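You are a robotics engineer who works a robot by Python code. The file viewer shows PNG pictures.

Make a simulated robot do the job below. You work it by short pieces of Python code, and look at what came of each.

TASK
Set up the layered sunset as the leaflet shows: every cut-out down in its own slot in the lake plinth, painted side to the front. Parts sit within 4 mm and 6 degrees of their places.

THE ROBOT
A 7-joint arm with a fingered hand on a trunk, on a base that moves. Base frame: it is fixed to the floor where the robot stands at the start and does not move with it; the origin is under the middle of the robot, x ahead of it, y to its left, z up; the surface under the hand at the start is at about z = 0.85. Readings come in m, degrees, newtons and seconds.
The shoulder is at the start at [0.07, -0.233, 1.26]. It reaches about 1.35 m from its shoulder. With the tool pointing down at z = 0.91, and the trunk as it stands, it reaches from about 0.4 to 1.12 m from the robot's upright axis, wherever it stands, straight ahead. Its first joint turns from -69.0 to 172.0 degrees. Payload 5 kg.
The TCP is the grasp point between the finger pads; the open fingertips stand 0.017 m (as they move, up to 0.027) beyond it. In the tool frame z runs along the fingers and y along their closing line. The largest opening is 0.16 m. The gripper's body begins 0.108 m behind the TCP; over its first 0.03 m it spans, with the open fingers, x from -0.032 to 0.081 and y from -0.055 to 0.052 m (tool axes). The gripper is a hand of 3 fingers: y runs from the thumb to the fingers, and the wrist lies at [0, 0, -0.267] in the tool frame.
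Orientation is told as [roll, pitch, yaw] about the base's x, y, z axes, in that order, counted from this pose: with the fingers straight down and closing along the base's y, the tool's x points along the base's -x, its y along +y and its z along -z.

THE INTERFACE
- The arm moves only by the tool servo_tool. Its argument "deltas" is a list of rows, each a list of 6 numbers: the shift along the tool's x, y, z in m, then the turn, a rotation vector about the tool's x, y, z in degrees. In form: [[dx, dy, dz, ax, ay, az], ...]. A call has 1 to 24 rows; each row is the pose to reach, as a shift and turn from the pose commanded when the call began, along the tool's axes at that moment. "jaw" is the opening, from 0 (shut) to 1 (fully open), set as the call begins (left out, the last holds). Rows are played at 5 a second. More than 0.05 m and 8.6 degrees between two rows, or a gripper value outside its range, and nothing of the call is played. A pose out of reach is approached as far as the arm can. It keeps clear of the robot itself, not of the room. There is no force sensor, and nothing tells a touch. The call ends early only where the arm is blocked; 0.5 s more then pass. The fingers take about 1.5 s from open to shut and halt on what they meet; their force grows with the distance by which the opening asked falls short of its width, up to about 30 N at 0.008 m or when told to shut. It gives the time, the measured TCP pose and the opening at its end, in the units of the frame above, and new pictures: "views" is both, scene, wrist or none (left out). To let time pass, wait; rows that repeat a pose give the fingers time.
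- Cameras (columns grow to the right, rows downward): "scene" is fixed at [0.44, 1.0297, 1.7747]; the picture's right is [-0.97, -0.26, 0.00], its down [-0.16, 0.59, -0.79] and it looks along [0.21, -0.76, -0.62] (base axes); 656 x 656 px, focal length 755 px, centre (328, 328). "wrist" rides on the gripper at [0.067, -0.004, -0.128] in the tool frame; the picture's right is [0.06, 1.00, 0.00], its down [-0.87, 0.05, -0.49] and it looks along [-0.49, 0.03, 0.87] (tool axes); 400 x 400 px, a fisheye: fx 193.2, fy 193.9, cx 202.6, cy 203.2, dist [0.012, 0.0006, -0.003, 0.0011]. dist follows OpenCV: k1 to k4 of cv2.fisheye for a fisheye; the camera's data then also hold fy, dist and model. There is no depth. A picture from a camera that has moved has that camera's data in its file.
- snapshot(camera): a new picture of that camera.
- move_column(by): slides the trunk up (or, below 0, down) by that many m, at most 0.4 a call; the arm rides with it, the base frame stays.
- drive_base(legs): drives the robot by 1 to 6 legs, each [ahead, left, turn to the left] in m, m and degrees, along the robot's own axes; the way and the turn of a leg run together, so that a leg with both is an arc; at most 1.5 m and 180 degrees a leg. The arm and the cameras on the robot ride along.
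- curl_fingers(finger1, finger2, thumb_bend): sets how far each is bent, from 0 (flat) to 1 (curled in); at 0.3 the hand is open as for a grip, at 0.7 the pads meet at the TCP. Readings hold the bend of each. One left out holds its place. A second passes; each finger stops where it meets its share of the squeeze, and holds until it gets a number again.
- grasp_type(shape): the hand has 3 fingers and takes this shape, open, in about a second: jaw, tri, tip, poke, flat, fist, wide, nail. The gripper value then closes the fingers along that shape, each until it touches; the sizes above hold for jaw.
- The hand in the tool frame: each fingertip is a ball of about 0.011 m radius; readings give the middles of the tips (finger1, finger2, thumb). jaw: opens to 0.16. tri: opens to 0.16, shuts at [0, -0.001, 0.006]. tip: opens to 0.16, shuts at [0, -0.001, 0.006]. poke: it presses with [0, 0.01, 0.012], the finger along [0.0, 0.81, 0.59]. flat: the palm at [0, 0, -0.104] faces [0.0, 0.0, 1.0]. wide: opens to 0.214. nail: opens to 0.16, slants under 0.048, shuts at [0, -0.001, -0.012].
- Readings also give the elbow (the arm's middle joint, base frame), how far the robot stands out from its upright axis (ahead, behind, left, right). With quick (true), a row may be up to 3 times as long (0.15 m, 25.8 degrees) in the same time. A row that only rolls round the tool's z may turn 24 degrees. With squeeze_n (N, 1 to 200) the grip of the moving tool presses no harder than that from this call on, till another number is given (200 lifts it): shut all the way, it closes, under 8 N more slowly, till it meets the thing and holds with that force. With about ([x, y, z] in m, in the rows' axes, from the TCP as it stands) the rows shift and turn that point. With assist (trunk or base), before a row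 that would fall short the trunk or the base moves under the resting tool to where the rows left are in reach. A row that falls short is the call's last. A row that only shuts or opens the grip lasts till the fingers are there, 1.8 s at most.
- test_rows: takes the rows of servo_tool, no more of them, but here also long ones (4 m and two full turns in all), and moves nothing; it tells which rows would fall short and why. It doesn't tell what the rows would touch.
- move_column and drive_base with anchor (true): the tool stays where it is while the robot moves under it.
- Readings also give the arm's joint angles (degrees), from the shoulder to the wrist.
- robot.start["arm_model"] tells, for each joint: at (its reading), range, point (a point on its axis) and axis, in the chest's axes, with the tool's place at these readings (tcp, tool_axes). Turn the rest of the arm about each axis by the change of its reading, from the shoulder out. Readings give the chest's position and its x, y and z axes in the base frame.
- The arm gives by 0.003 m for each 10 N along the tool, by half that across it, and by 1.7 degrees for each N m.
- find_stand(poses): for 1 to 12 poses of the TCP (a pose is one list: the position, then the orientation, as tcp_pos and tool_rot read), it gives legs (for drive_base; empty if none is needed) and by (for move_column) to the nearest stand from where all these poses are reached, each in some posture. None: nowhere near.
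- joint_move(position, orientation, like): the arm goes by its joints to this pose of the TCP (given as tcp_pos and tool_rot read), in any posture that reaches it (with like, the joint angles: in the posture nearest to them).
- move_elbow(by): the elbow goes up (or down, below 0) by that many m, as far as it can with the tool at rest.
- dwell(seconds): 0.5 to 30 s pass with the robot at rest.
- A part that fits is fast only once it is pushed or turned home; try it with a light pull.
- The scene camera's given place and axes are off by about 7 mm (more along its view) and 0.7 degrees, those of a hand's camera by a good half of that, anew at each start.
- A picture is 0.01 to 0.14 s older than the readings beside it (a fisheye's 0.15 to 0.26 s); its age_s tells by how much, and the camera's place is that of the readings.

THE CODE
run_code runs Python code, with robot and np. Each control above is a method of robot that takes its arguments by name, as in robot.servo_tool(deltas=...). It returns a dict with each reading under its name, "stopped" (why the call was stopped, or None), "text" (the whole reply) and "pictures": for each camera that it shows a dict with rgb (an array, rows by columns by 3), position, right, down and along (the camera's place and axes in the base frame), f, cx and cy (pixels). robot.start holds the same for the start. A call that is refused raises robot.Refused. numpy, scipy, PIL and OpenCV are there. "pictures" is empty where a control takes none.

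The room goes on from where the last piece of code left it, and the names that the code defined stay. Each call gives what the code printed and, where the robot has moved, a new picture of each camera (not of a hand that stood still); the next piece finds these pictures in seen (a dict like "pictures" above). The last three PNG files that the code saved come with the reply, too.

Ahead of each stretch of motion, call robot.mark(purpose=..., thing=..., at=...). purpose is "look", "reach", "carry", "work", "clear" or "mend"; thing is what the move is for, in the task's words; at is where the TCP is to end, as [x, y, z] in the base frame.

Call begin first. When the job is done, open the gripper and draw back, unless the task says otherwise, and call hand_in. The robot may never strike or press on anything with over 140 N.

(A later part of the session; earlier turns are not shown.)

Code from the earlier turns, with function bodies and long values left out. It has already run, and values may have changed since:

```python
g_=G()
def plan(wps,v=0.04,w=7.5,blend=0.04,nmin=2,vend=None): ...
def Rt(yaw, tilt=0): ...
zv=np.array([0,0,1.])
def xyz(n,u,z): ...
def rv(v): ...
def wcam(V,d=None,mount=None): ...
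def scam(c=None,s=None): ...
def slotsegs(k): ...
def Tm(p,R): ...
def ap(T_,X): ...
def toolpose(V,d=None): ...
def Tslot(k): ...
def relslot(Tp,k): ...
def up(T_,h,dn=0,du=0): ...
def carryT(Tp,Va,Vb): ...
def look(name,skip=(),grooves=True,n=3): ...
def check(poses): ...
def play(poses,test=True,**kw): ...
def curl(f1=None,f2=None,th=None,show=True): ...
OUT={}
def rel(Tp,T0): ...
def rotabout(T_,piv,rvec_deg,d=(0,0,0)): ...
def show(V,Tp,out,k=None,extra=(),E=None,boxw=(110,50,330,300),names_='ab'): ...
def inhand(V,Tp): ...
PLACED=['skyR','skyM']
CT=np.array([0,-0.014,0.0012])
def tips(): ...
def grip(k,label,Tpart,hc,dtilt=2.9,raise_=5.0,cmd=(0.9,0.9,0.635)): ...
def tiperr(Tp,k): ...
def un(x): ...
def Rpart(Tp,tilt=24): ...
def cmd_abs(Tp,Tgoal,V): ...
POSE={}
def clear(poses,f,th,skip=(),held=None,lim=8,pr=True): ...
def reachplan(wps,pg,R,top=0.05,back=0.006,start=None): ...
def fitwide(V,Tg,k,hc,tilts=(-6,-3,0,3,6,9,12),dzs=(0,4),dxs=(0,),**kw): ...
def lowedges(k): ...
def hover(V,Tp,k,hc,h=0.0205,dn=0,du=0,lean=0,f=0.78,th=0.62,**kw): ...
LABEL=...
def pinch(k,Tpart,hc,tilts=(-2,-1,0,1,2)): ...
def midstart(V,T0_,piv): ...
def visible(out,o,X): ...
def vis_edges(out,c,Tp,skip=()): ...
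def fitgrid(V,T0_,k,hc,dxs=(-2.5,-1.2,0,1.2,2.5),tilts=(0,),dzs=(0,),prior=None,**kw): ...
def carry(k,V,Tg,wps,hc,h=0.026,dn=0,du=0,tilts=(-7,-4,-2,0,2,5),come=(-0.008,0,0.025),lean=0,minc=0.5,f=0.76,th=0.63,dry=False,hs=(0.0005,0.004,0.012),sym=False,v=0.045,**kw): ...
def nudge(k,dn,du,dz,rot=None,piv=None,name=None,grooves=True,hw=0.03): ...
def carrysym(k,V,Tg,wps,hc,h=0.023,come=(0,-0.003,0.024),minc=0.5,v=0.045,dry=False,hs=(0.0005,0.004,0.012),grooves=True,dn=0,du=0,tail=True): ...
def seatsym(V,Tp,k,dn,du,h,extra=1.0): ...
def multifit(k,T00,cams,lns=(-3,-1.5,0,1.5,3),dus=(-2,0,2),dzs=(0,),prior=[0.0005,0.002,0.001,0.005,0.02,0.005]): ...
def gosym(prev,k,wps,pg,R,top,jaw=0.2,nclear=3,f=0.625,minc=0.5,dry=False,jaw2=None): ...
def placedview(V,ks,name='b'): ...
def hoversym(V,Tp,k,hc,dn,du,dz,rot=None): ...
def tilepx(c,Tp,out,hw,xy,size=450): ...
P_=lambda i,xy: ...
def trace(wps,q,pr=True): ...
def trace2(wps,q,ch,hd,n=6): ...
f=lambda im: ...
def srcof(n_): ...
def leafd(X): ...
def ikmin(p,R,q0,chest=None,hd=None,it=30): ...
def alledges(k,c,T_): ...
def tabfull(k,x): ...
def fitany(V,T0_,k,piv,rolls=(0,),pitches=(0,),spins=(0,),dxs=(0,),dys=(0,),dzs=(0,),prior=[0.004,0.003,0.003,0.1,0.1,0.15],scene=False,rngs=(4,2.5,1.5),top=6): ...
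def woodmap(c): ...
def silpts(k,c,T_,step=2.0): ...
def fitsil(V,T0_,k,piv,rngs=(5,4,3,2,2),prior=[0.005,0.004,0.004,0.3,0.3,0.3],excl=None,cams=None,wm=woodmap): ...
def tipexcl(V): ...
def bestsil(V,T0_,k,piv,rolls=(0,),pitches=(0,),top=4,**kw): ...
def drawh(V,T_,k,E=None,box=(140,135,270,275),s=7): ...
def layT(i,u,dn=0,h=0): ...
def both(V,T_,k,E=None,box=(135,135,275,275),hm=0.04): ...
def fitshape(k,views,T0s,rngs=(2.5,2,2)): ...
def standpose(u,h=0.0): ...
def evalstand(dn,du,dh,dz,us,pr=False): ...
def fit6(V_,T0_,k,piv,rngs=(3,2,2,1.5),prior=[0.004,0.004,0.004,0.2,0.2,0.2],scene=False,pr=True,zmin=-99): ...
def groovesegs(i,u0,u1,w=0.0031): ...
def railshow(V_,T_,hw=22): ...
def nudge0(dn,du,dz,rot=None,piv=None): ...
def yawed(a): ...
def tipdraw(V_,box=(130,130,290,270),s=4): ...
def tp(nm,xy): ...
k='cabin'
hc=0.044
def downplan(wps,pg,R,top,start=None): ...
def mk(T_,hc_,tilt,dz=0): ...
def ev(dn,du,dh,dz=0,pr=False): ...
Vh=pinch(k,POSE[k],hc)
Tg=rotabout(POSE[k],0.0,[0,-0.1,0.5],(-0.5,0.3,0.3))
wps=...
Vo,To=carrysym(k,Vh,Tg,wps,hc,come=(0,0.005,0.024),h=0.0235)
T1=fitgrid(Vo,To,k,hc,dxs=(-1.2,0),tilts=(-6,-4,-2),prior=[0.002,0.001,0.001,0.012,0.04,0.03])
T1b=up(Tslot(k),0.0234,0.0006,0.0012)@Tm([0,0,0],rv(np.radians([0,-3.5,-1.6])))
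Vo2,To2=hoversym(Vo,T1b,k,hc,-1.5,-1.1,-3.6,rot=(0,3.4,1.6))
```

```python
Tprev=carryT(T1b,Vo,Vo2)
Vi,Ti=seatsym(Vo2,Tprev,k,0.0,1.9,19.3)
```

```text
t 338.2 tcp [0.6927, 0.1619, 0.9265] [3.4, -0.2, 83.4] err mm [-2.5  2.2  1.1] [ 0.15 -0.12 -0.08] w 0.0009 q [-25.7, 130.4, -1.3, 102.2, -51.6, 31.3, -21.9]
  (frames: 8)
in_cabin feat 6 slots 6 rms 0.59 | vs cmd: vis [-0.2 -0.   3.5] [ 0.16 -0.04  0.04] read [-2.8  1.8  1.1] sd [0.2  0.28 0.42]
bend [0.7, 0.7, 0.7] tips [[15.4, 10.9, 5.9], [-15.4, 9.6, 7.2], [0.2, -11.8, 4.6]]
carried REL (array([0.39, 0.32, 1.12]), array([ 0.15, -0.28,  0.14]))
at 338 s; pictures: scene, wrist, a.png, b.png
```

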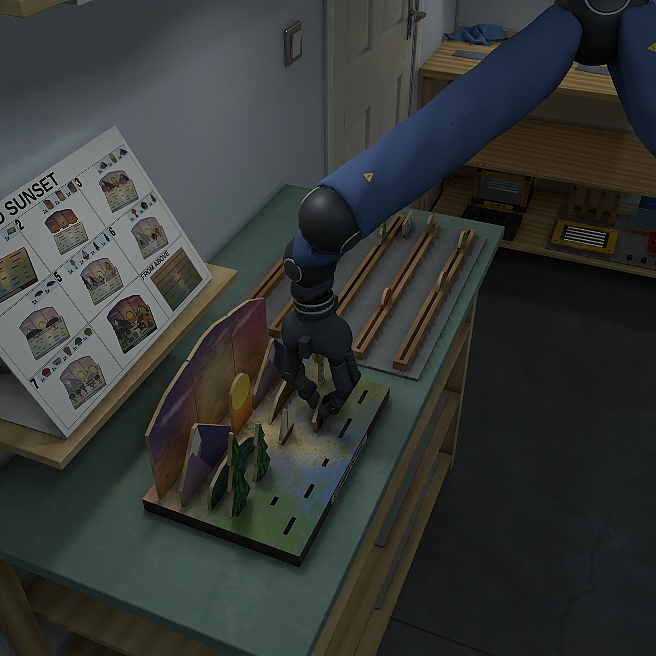

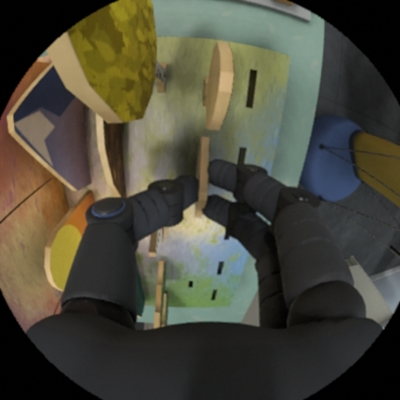

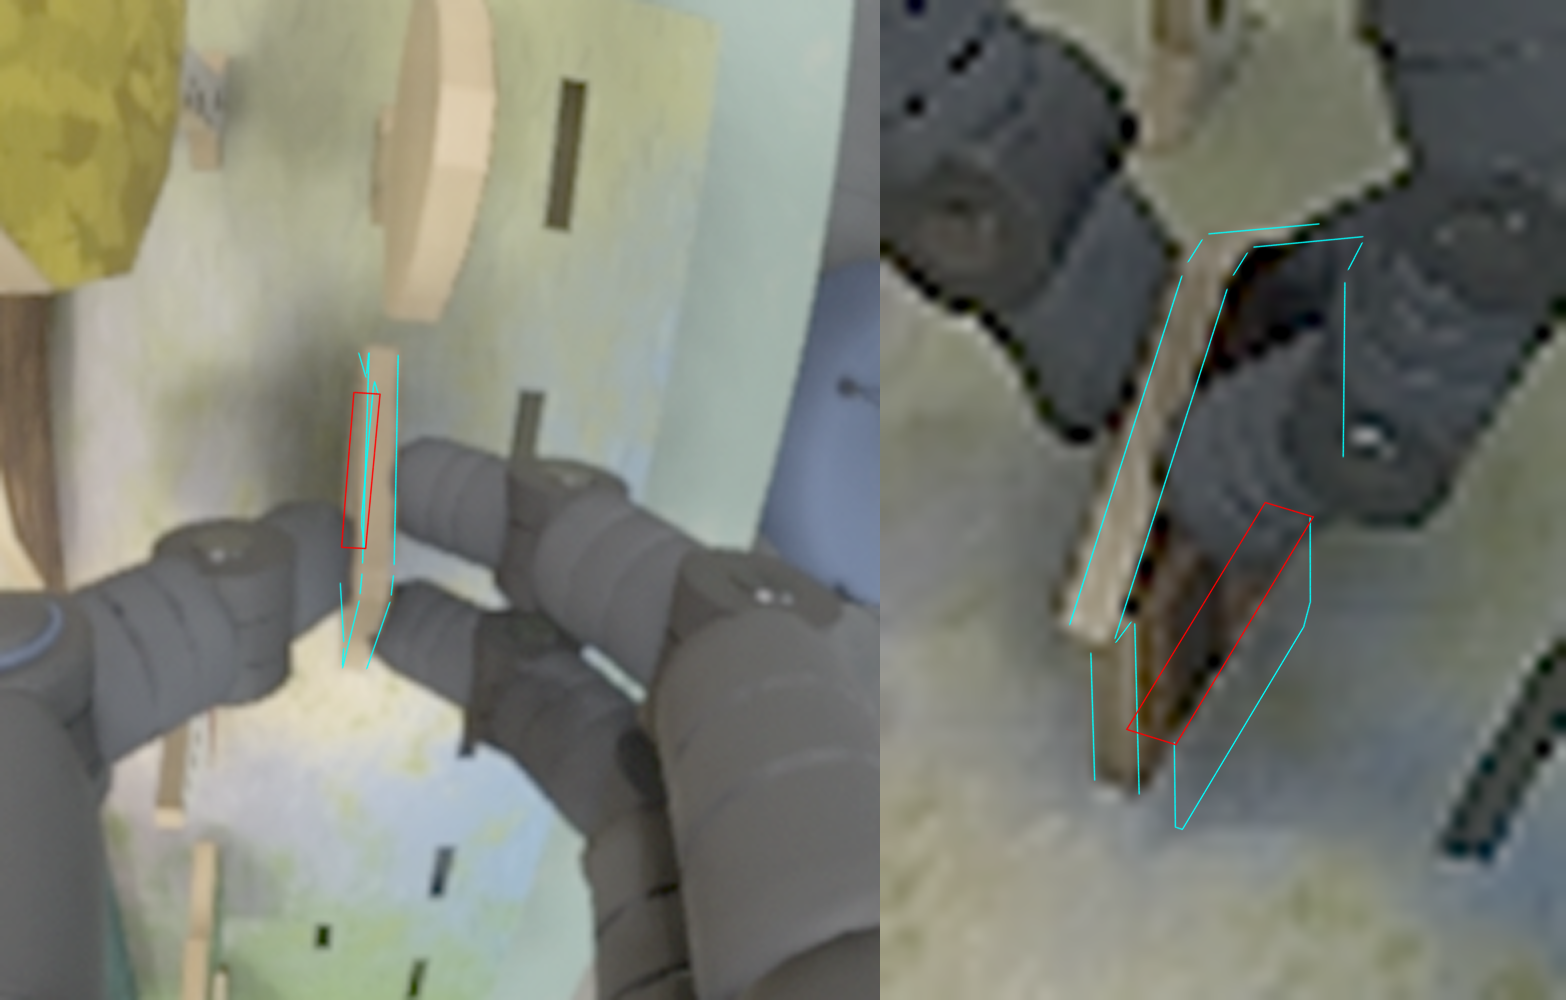

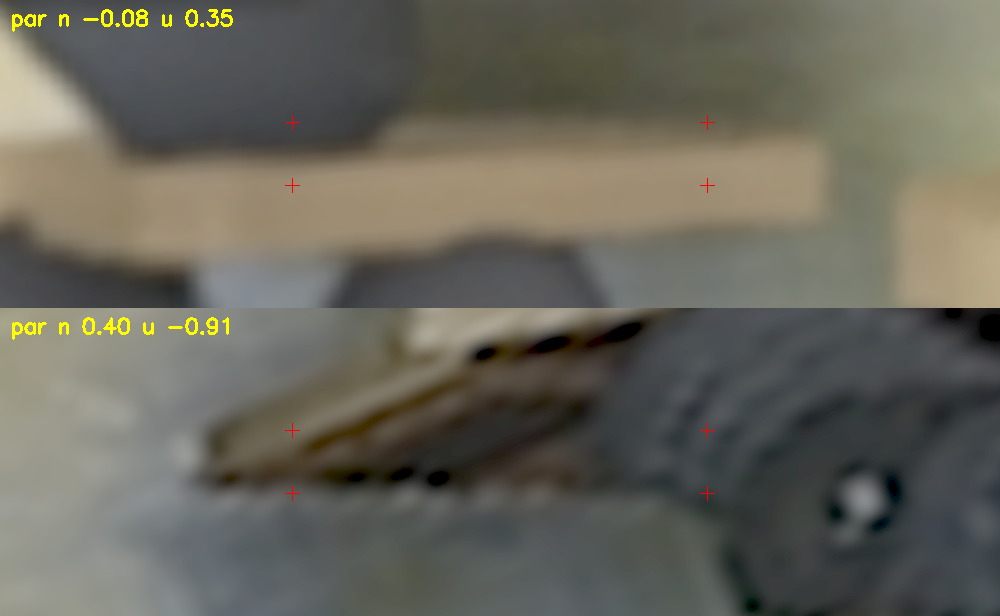

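```python
PLACED.append('cabin'); prev='cabin'; k='pineS'; hc=0.029
ESET=xyz(0.0002,0.0006,0.0017)
Rk=Rpart(POSE[k],24); pg=ap(POSE[k],[0,0,hc])-Rk@CT-ESET
p0=g_.p.copy(); R=g_.R
wps=[(p0+0.004*zv,R),(p0+xyz(-0.002,0,0.10),R),(xyz(0.655,0.17,1.062),Rt(90,6)),(xyz(0.755,-0.27,1.02),Rt(90,22))]
pl=[(p0,R)]+reachplan(wps,pg,Rk,top=0.07)
print(len(pl),check(pl[1::2]+pl[-1:])); c_=clear(pl,0.62,0.62,lim=14)
```

```text
23 (True, 'every row is in reach')
clear f0.62 th0.62 {'rail1': (3.3, 'f2 distal', '211/211'), 'rail2': (13.1, 'f1 distal', '211/211'), 'pineS': (0.7, 'th distal', '211/211'), 'cabin': (11.3, 'f1 distal', '0/211')}
at 338 s; pictures: scene, wrist
```

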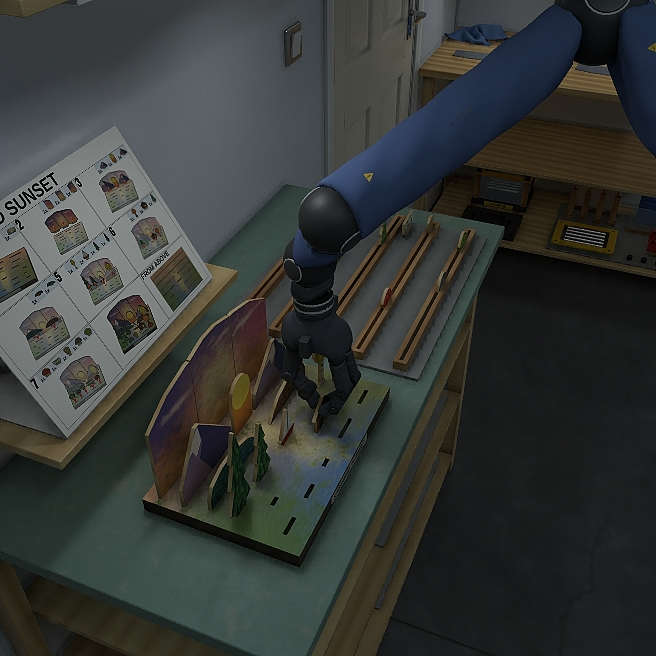

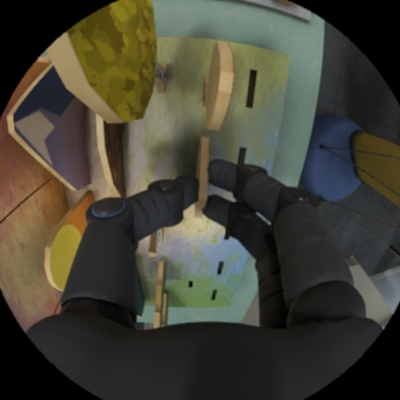

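```python
hc=0.032; pg=ap(POSE[k],[0,0,hc])-Rk@CT-ESET
pl=[(p0,R)]+reachplan(wps,pg,Rk,top=0.066); clear(pl,0.61,0.61,lim=10)
robot.mark(purpose='clear',thing=LABEL[prev],at=pl[5][0].tolist()); play(pl[:6],jaw=0.22,quiet=True)
robot.mark(purpose='reach',thing=LABEL[k],at=pg.tolist()); play(pl[6:]); tips()
V=look('at_'+k,skip=PLACED)
T1=multifit(k,POSE[k],[(wcam(V),0.35),(scam(V['scene']),0.45)],lns=(-1.5,0,1.5),dus=(-1,0,1))
print((ap(np.linalg.inv(T1)@Tm(*toolpose(V)),V['tips'])*1e3).round(1))
show(V,T1,OUT[k],k); placedview(V,['cabin','orange'])
```

```text
clear f0.61 th0.61 {'rail1': (4.1, 'f2 distal', '211/211'), 'pineS': (2.7, 'th distal', '211/211')}
t 345.5 tcp [0.7037, -0.4295, 0.9028] [-23.9, 0.0, 82.9] err mm [-1.5 -1.2  2.6] [0.01 0.07 0.04] w 0.0346 q [25.2, 116.9, -67.0, 75.6, -31.2, 24.5, -65.2]
bend [0.61, 0.61, 0.61] tips [[15.9, 27.8, 7.5], [-15.1, 28.0, 5.8], [-0.2, -30.8, 5.3]]
  (frames: 12)
at_pineS feat 99 slots 0 rms 0.51 | vs cmd: vis [-1.8 -3.3  2.5] [-0.19  0.06 -0.1 ] read [-1.3 -1.4  2.6] sd [0.11 0.22 0.17]
[(0.66, -1.5, -1, (array([ 0.33,  0.71, -1.98]), array([-0.55, -2.94, -0.09]))), (0.66, -1.5, 1, (array([ 0.37,  0.75, -2.03]), array([-0.52, -2.97, -0.07]))), (0.66, -1.5, 0, (array([ 0.36,  0.74, -2.02]), array([-0.53, -2.96, -0.08])))]
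[[-37.3 -20.6  13.8]
 [-38.1  10.4  15.5]
 [ 16.6  -4.7  37. ]]
at 346 s; pictures: scene, wrist, a.png, b.png
```

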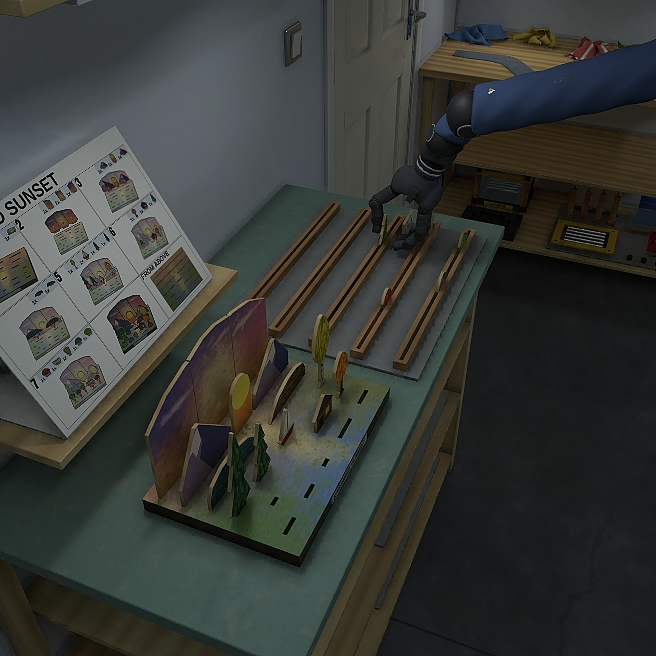

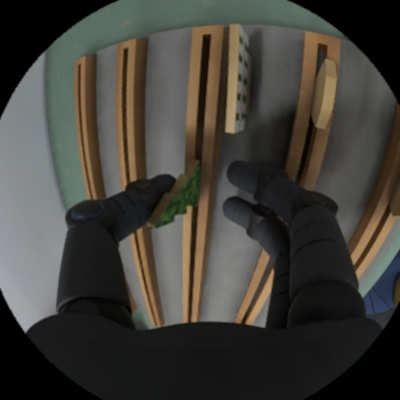

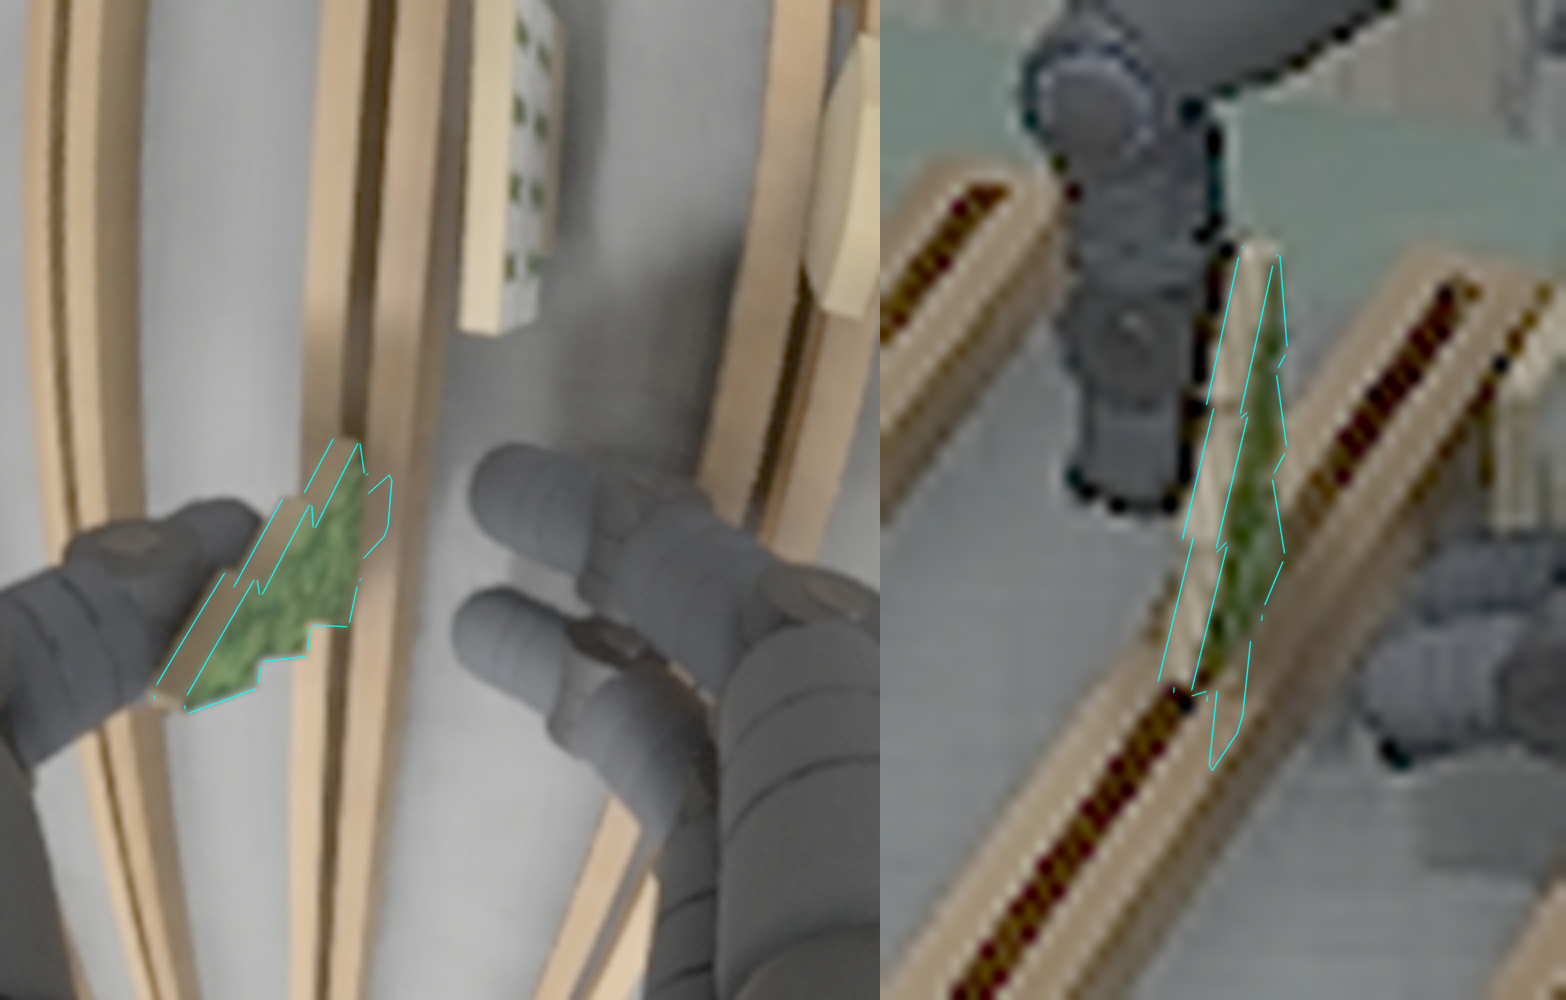

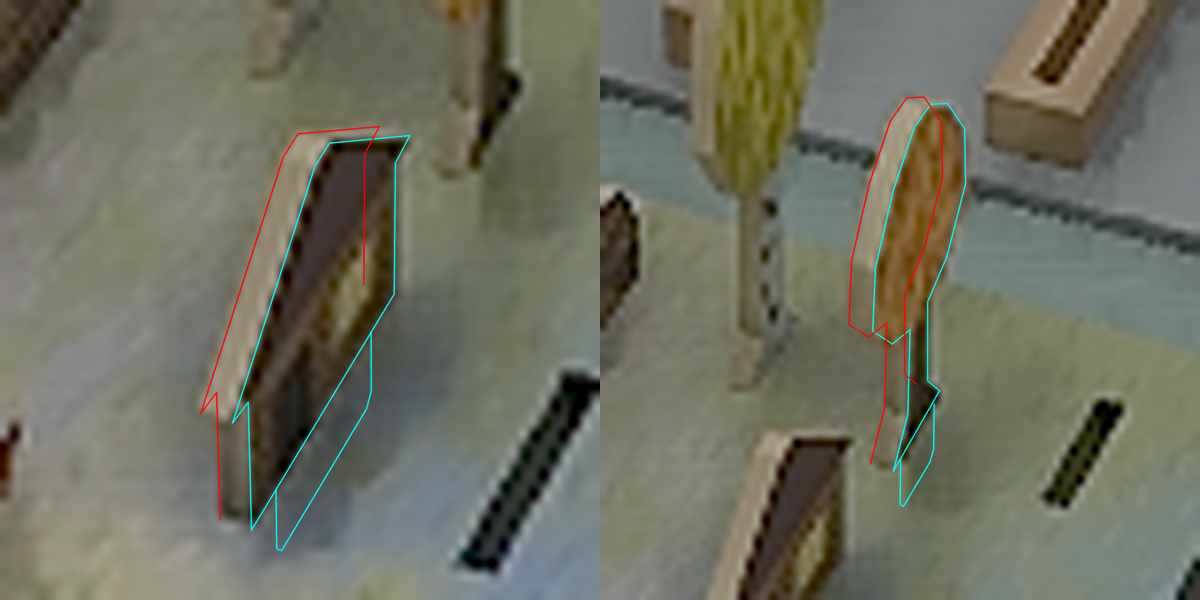

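```python
POSE[k]=T1
pv,Rv=toolpose(V); d=xyz(0.0008,0.004,-0.003); clear([(pv,Rv),(pv+d,Rv)],0.61,0.61,lim=10)
play(plan([(g_.p+d,g_.R)],v=0.008),quiet=True)
Vh,Tg=grip(k,LABEL[k],T1,hc,dtilt=2.9,raise_=3.0)
Tg2=fitwide(Vh,Tg,k,hc,tilts=(-4,-2,0,2,4,6),dzs=(-3,0,3)); inhand(Vh,Tg2); print(rel(Tg2,T1))
show(Vh,Tg2,OUT[k],k)
wps=[(g_.p+xyz(0,0,0.05),g_.R),(xyz(0.70,-0.2,0.985),None),(xyz(0.60,0.08,0.985),None),(xyz(0.595,0.27,0.985),None),(xyz(0.62,0.42,0.985),None)]
carry(k,Vh,Tg2,wps,hc,dry=True)
```

```text
clear f0.61 th0.61 {'rail1': (3.1, 'f2 distal', '2/2'), 'pineS': (2.4, 'th distal', '0/2')}
bend [0.75, 0.75, 0.63] tips [[14.7, 1.3, -3.8], [-14.9, 2.0, -4.2], [-0.1, -26.2, 5.3]] w 0.0178 None
  (frames: 12)
held_pineS feat 93 slots 0 rms 0.58 | vs cmd: vis [ 0.7 -0.5  0.8] [-0.14  0.08 -0.07] read [-0.2  0.   0.7] sd [0.12 0.23 0.16]
[(0.95, 2, 0), (0.96, 4, 0), (0.98, 4, -3), (0.98, 0, 0), (0.99, -4, -3), (1.02, -2, 0), (1.03, -4, 0), (1.04, -2, -3)]
fit n [47, 40] med 0.4 shift [ 0.1  0.  -0.1] [ 0.08 -0.14  0.06]
tips in part [[-13.9, -12.7, 29.3], [-14.4, 16.9, 29.6], [15.2, 1.8, 30.6]]
in hand: tilt 20.7 yaw -0.6 C [  1.9 -11.5   1.2] h 29.2
(array([ 0.39,  0.02, -0.16]), array([-0.06, -0.28,  0.59]))
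clear f0.76 th0.63 {'rail2': (-12.0, 'PART', '0/225'), 'plinth': (6.2, 'PART', '225/225')}
NOT MOVED {} 25 (True, 'every row is in reach')
at 348 s; pictures: scene, wrist, a.png
```

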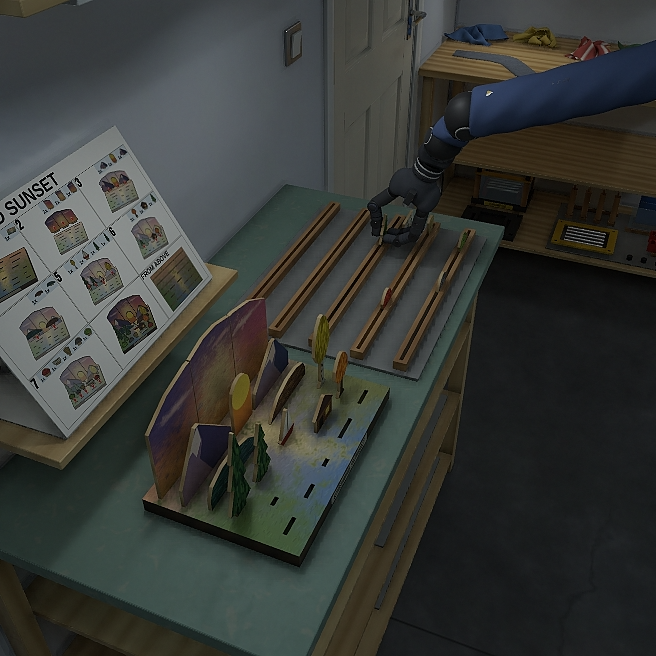

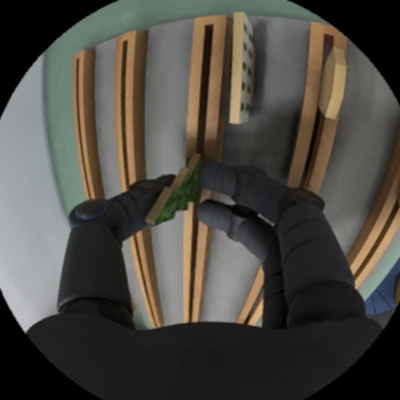

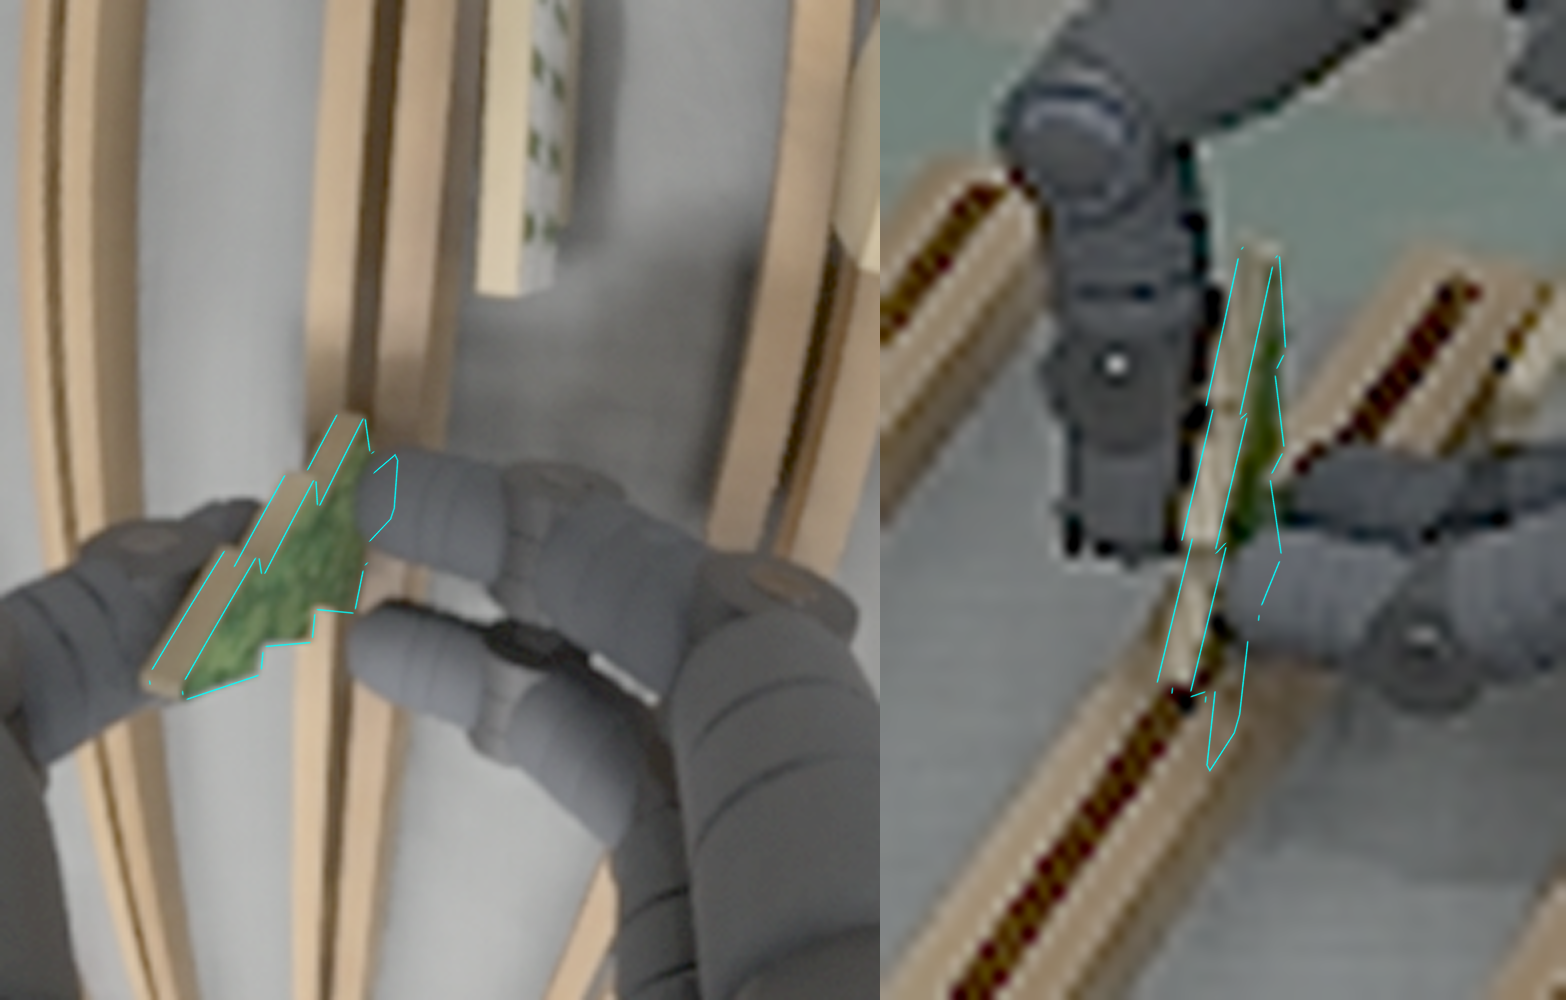

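```python
robot.mark(purpose='mend',thing=LABEL[k],at=(g_.p+xyz(0,-0.0021,-0.0015)).tolist())
curl(0.71,0.71,0.61)
play([(g_.p+xyz(0,-0.0021,-0.0015),g_.R)],quiet=True)
hc=0.028
Vh,Tg=grip(k,LABEL[k],Tg2,hc,dtilt=0,raise_=0)
Tg2=fitwide(Vh,Tg,k,hc,tilts=(-2,0,2),dzs=(-2,0,2)); inhand(Vh,Tg2); print(rel(Tg2,T1))
show(Vh,Tg2,OUT[k],k)
```

```text
bend [0.72, 0.72, 0.61] tips [[15.1, 6.5, 3.3], [-14.8, 5.8, 2.7], [1.1, -30.1, 5.4]] w 0.0247 None
bend [0.76, 0.76, 0.62] tips [[14.1, -3.3, -1.4], [-14.3, -2.9, -1.5], [-0.1, -27.5, 4.1]] w 0.0135 None
  (frames: 12)
held_pineS feat 96 slots 0 rms 0.49 | vs cmd: vis [-0.9 -0.6  0.7] [-0.13  0.36 -0.1 ] read [-2.3  0.   0.6] sd [0.11 0.22 0.15]
[(0.84, -2, -2), (0.89, -2, 2), (0.89, 0, 2), (0.9, 2, 2), (0.91, 0, -2), (0.91, 2, -2), (0.91, 2, 0), (0.92, -2, 0)]
fit n [34, 32] med 0.39 shift [-0.1 -0.   0. ] [-0.02  0.09 -0.05]
tips in part [[-11.2, -13.2, 25.3], [-11.7, 15.2, 25.4], [13.3, 1.1, 29.2]]
in hand: tilt 21.7 yaw 0.2 C [  1.  -14.3   1.2] h 27.0
(array([ 0.75, -1.24,  1.45]), array([ 0.13,  0.98, -0.21]))
at 351 s; pictures: scene, wrist, a.png
```

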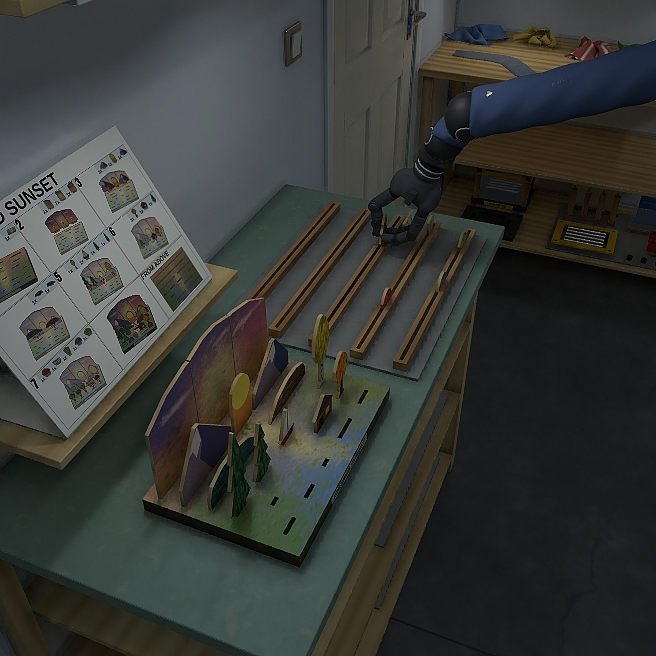

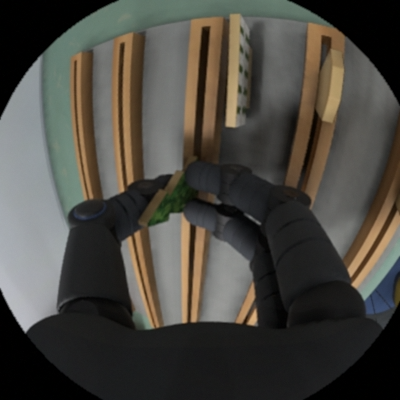

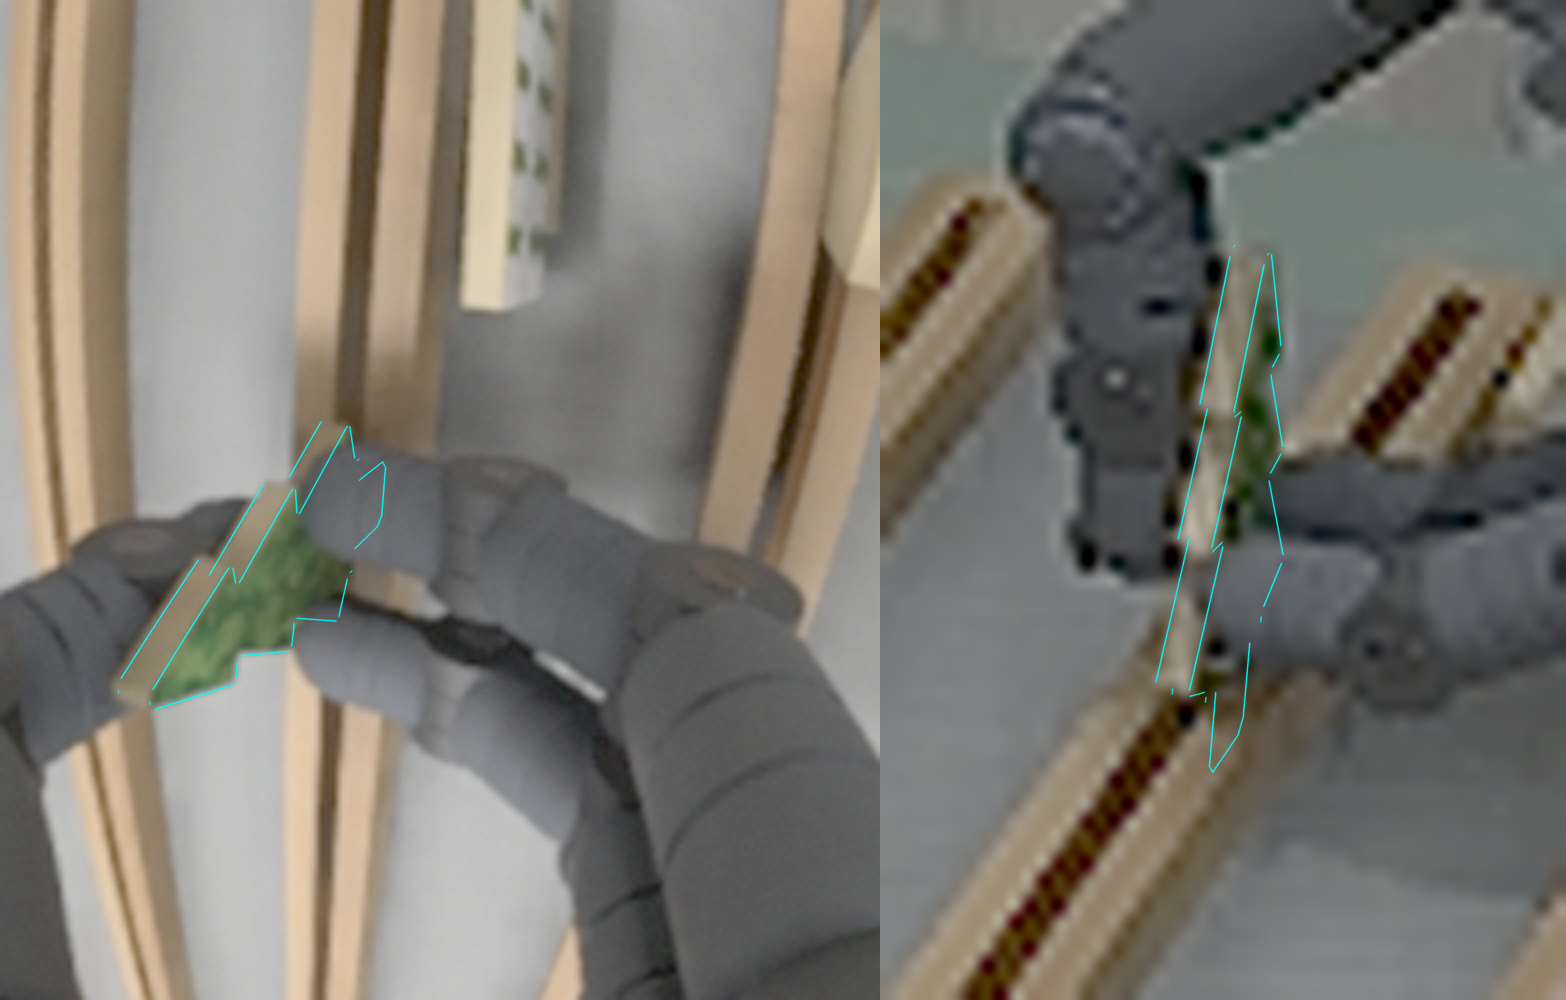

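```python
wps=[(g_.p+xyz(0,0,0.05),g_.R),(xyz(0.70,-0.2,0.98),None),(xyz(0.60,0.08,0.975),None),(xyz(0.595,0.27,0.97),None),(xyz(0.625,0.425,0.965),None)]
Vo,To=carry(k,Vh,Tg2,wps,hc,h=0.027,dn=-0.001)
if Vo is not None: POSE.pop(k)
```

```text
clear f0.76 th0.63 {'rail2': (-10.2, 'PART', '0/231'), 'plinth': (7.3, 'PART', '231/231')}
t 356.4 tcp [0.7011, 0.3454, 0.9265] [-22.0, -0.3, 82.6] err mm [-2.6  3.5 -0.5] [-0.11  0.05 -0.07] w 0.0125 q [-36.5, 132.8, 21.6, 116.5, -55.5, -2.5, 2.4]
bend [0.77, 0.77, 0.63] tips [[15.0, -4.6, -2.1], [-14.4, -5.3, -2.0], [-0.1, -26.0, 4.9]]
  (frames: 12)
over_pineS feat 4 slots 4 rms 1.10 | vs cmd: vis [-3.1  1.   0.1] [-0.13  0.05 -0.12] read [-3.1  3.1 -0.5] sd [0.19 0.28 0.78]
[(0.64, -6, 0), (0.89, -3, 0), (1.18, -6, 4), (1.38, -3, 4), (1.76, 0, 0), (1.9, 0, 4), (1.94, 9, 4), (1.99, 9, 0)]
fit n [34, 20] med 0.3 shift [-0. -0. -0.] [-0.01 -0.01  0.05]
tips in part [[-11.0, -14.6, 27.0], [-10.4, 14.8, 27.3], [11.4, 0.6, 25.9]]
REL (array([ 0.6 ,  2.13, 27.4 ]), array([-0.19, -6.75,  0.  ])) TIP [ 2.52  2.07 11.22]
in hand: tilt 15.2 yaw 0.1 C [  0.5 -15.1   1.2] h 26.7
at 356 s; pictures: scene, wrist, a.png, b.png
```

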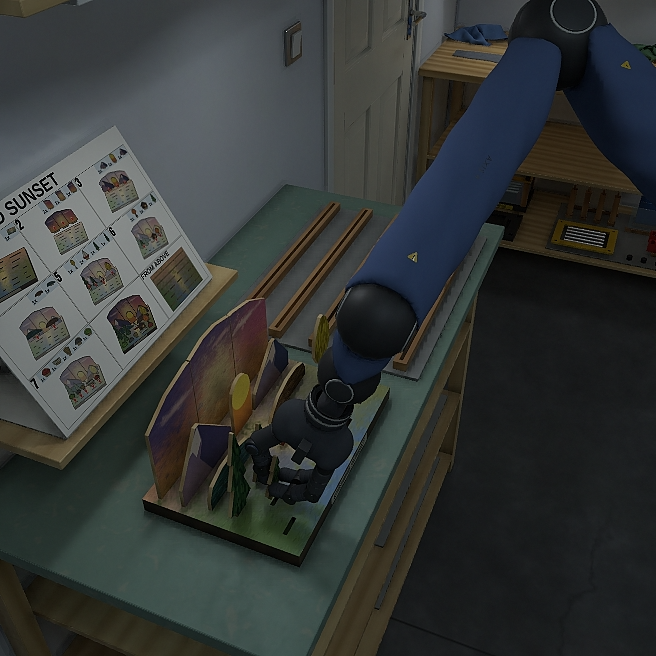

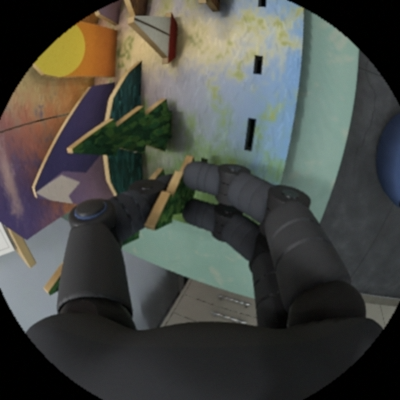

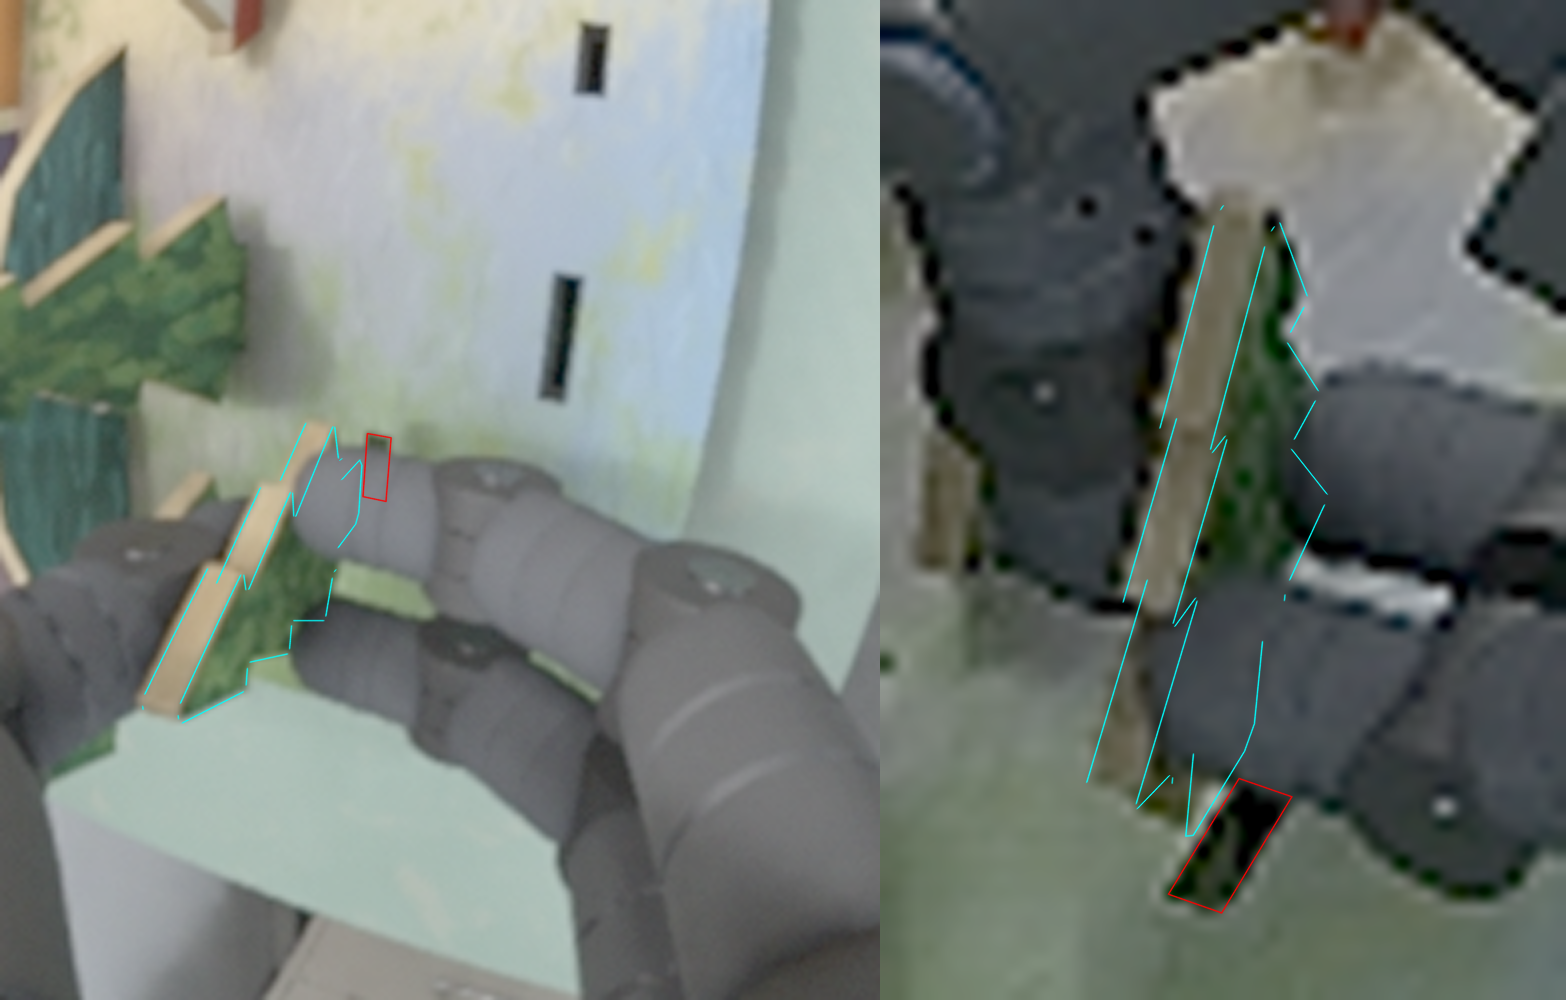

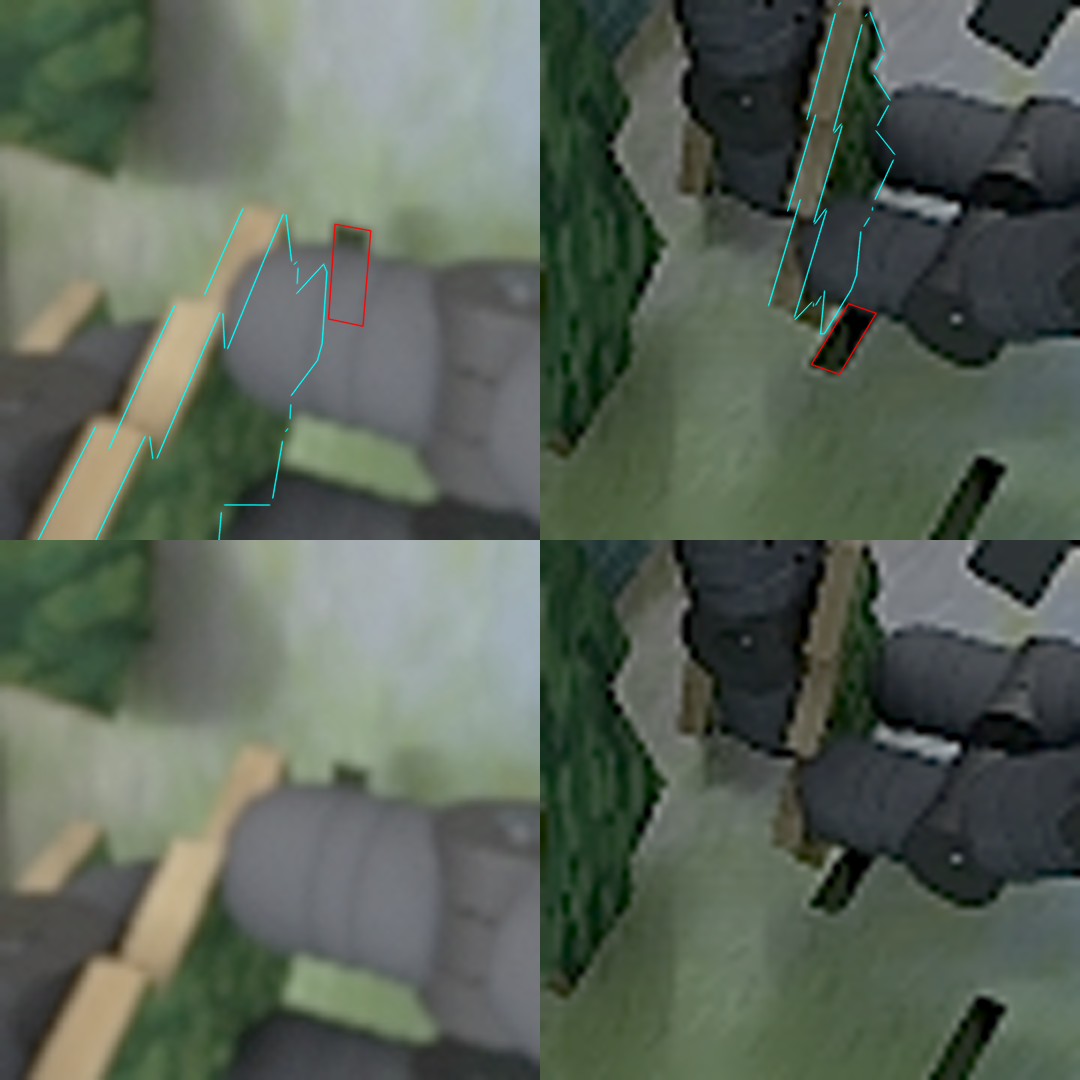

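```python
ESET=xyz(-0.0015,0.0008,0.0008)
for ln in(0,-1.5):
    goal=rotabout(up(Tslot(k),0.0205),-0.016,[0,ln,0]); pe,Re=cmd_abs(To,goal,Vo)
    clear([(pe+ESET,Re),(pe+ESET-0.0205*zv,Re)],0.77,0.63,skip=[k],lim=12); clear([(pe+ESET-0.0205*zv,Re),(pe+ESET+0.04*zv,Re)],0.73,0.605,skip=[k],lim=12)
```

```text
clear f0.77 th0.63 {'pineT': (6.6, 'th middle', '6/6')}
clear f0.73 th0.60 {'plinth': (11.9, 'f1 distal', '0/16'), 'pineT': (4.8, 'th middle', '0/16')}
clear f0.77 th0.63 {'pineT': (8.2, 'th middle', '6/6')}
clear f0.73 th0.60 {'plinth': (11.3, 'f1 distal', '0/16'), 'pineT': (6.2, 'th middle', '0/16')}
at 356 s; pictures: none, as the robot has not moved
```

```python
Vo2,To2=hover(Vo,To,k,hc,h=0.0205,lean=-0.5,f=0.77,th=0.63)
```

```text
clear f0.77 th0.63 {'pineT': (7.1, 'th middle', '6/6')}
t 357.8 tcp [0.7029, 0.3415, 0.9223] [-15.5, -0.5, 82.6] err mm [-0.7  1.5  1. ] [-0.09  0.3  -0.  ] w 0.0125 q [-37.3, 132.3, 21.9, 112.5, -55.3, 5.3, -1.0]
  (frames: 12)
hover_pineS feat 3 slots 3 rms 0.71 | vs cmd: vis [1.  1.1 1.8] [-0.22  0.23 -0.03] read [-0.9  1.4  1. ] sd [0.2  0.3  0.97]
fit n [38, 21] med 0.27 shift [-1.  -1.   0.8] [-0.04  0.37  1.18]
REL (array([ 1.14, -0.75, 22.27]), array([-0.11,  0.05,  1.25])) TIP [ 1.13 -0.78  5.97] prev-fit TIP [2.4  0.21 5.15]
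bend [0.77, 0.77, 0.63] tips [[15.0, -4.6, -2.1], [-14.4, -5.3, -2.0], [-0.1, -26.0, 4.9]]
at 358 s; pictures: scene, wrist, a.png, b.png
```

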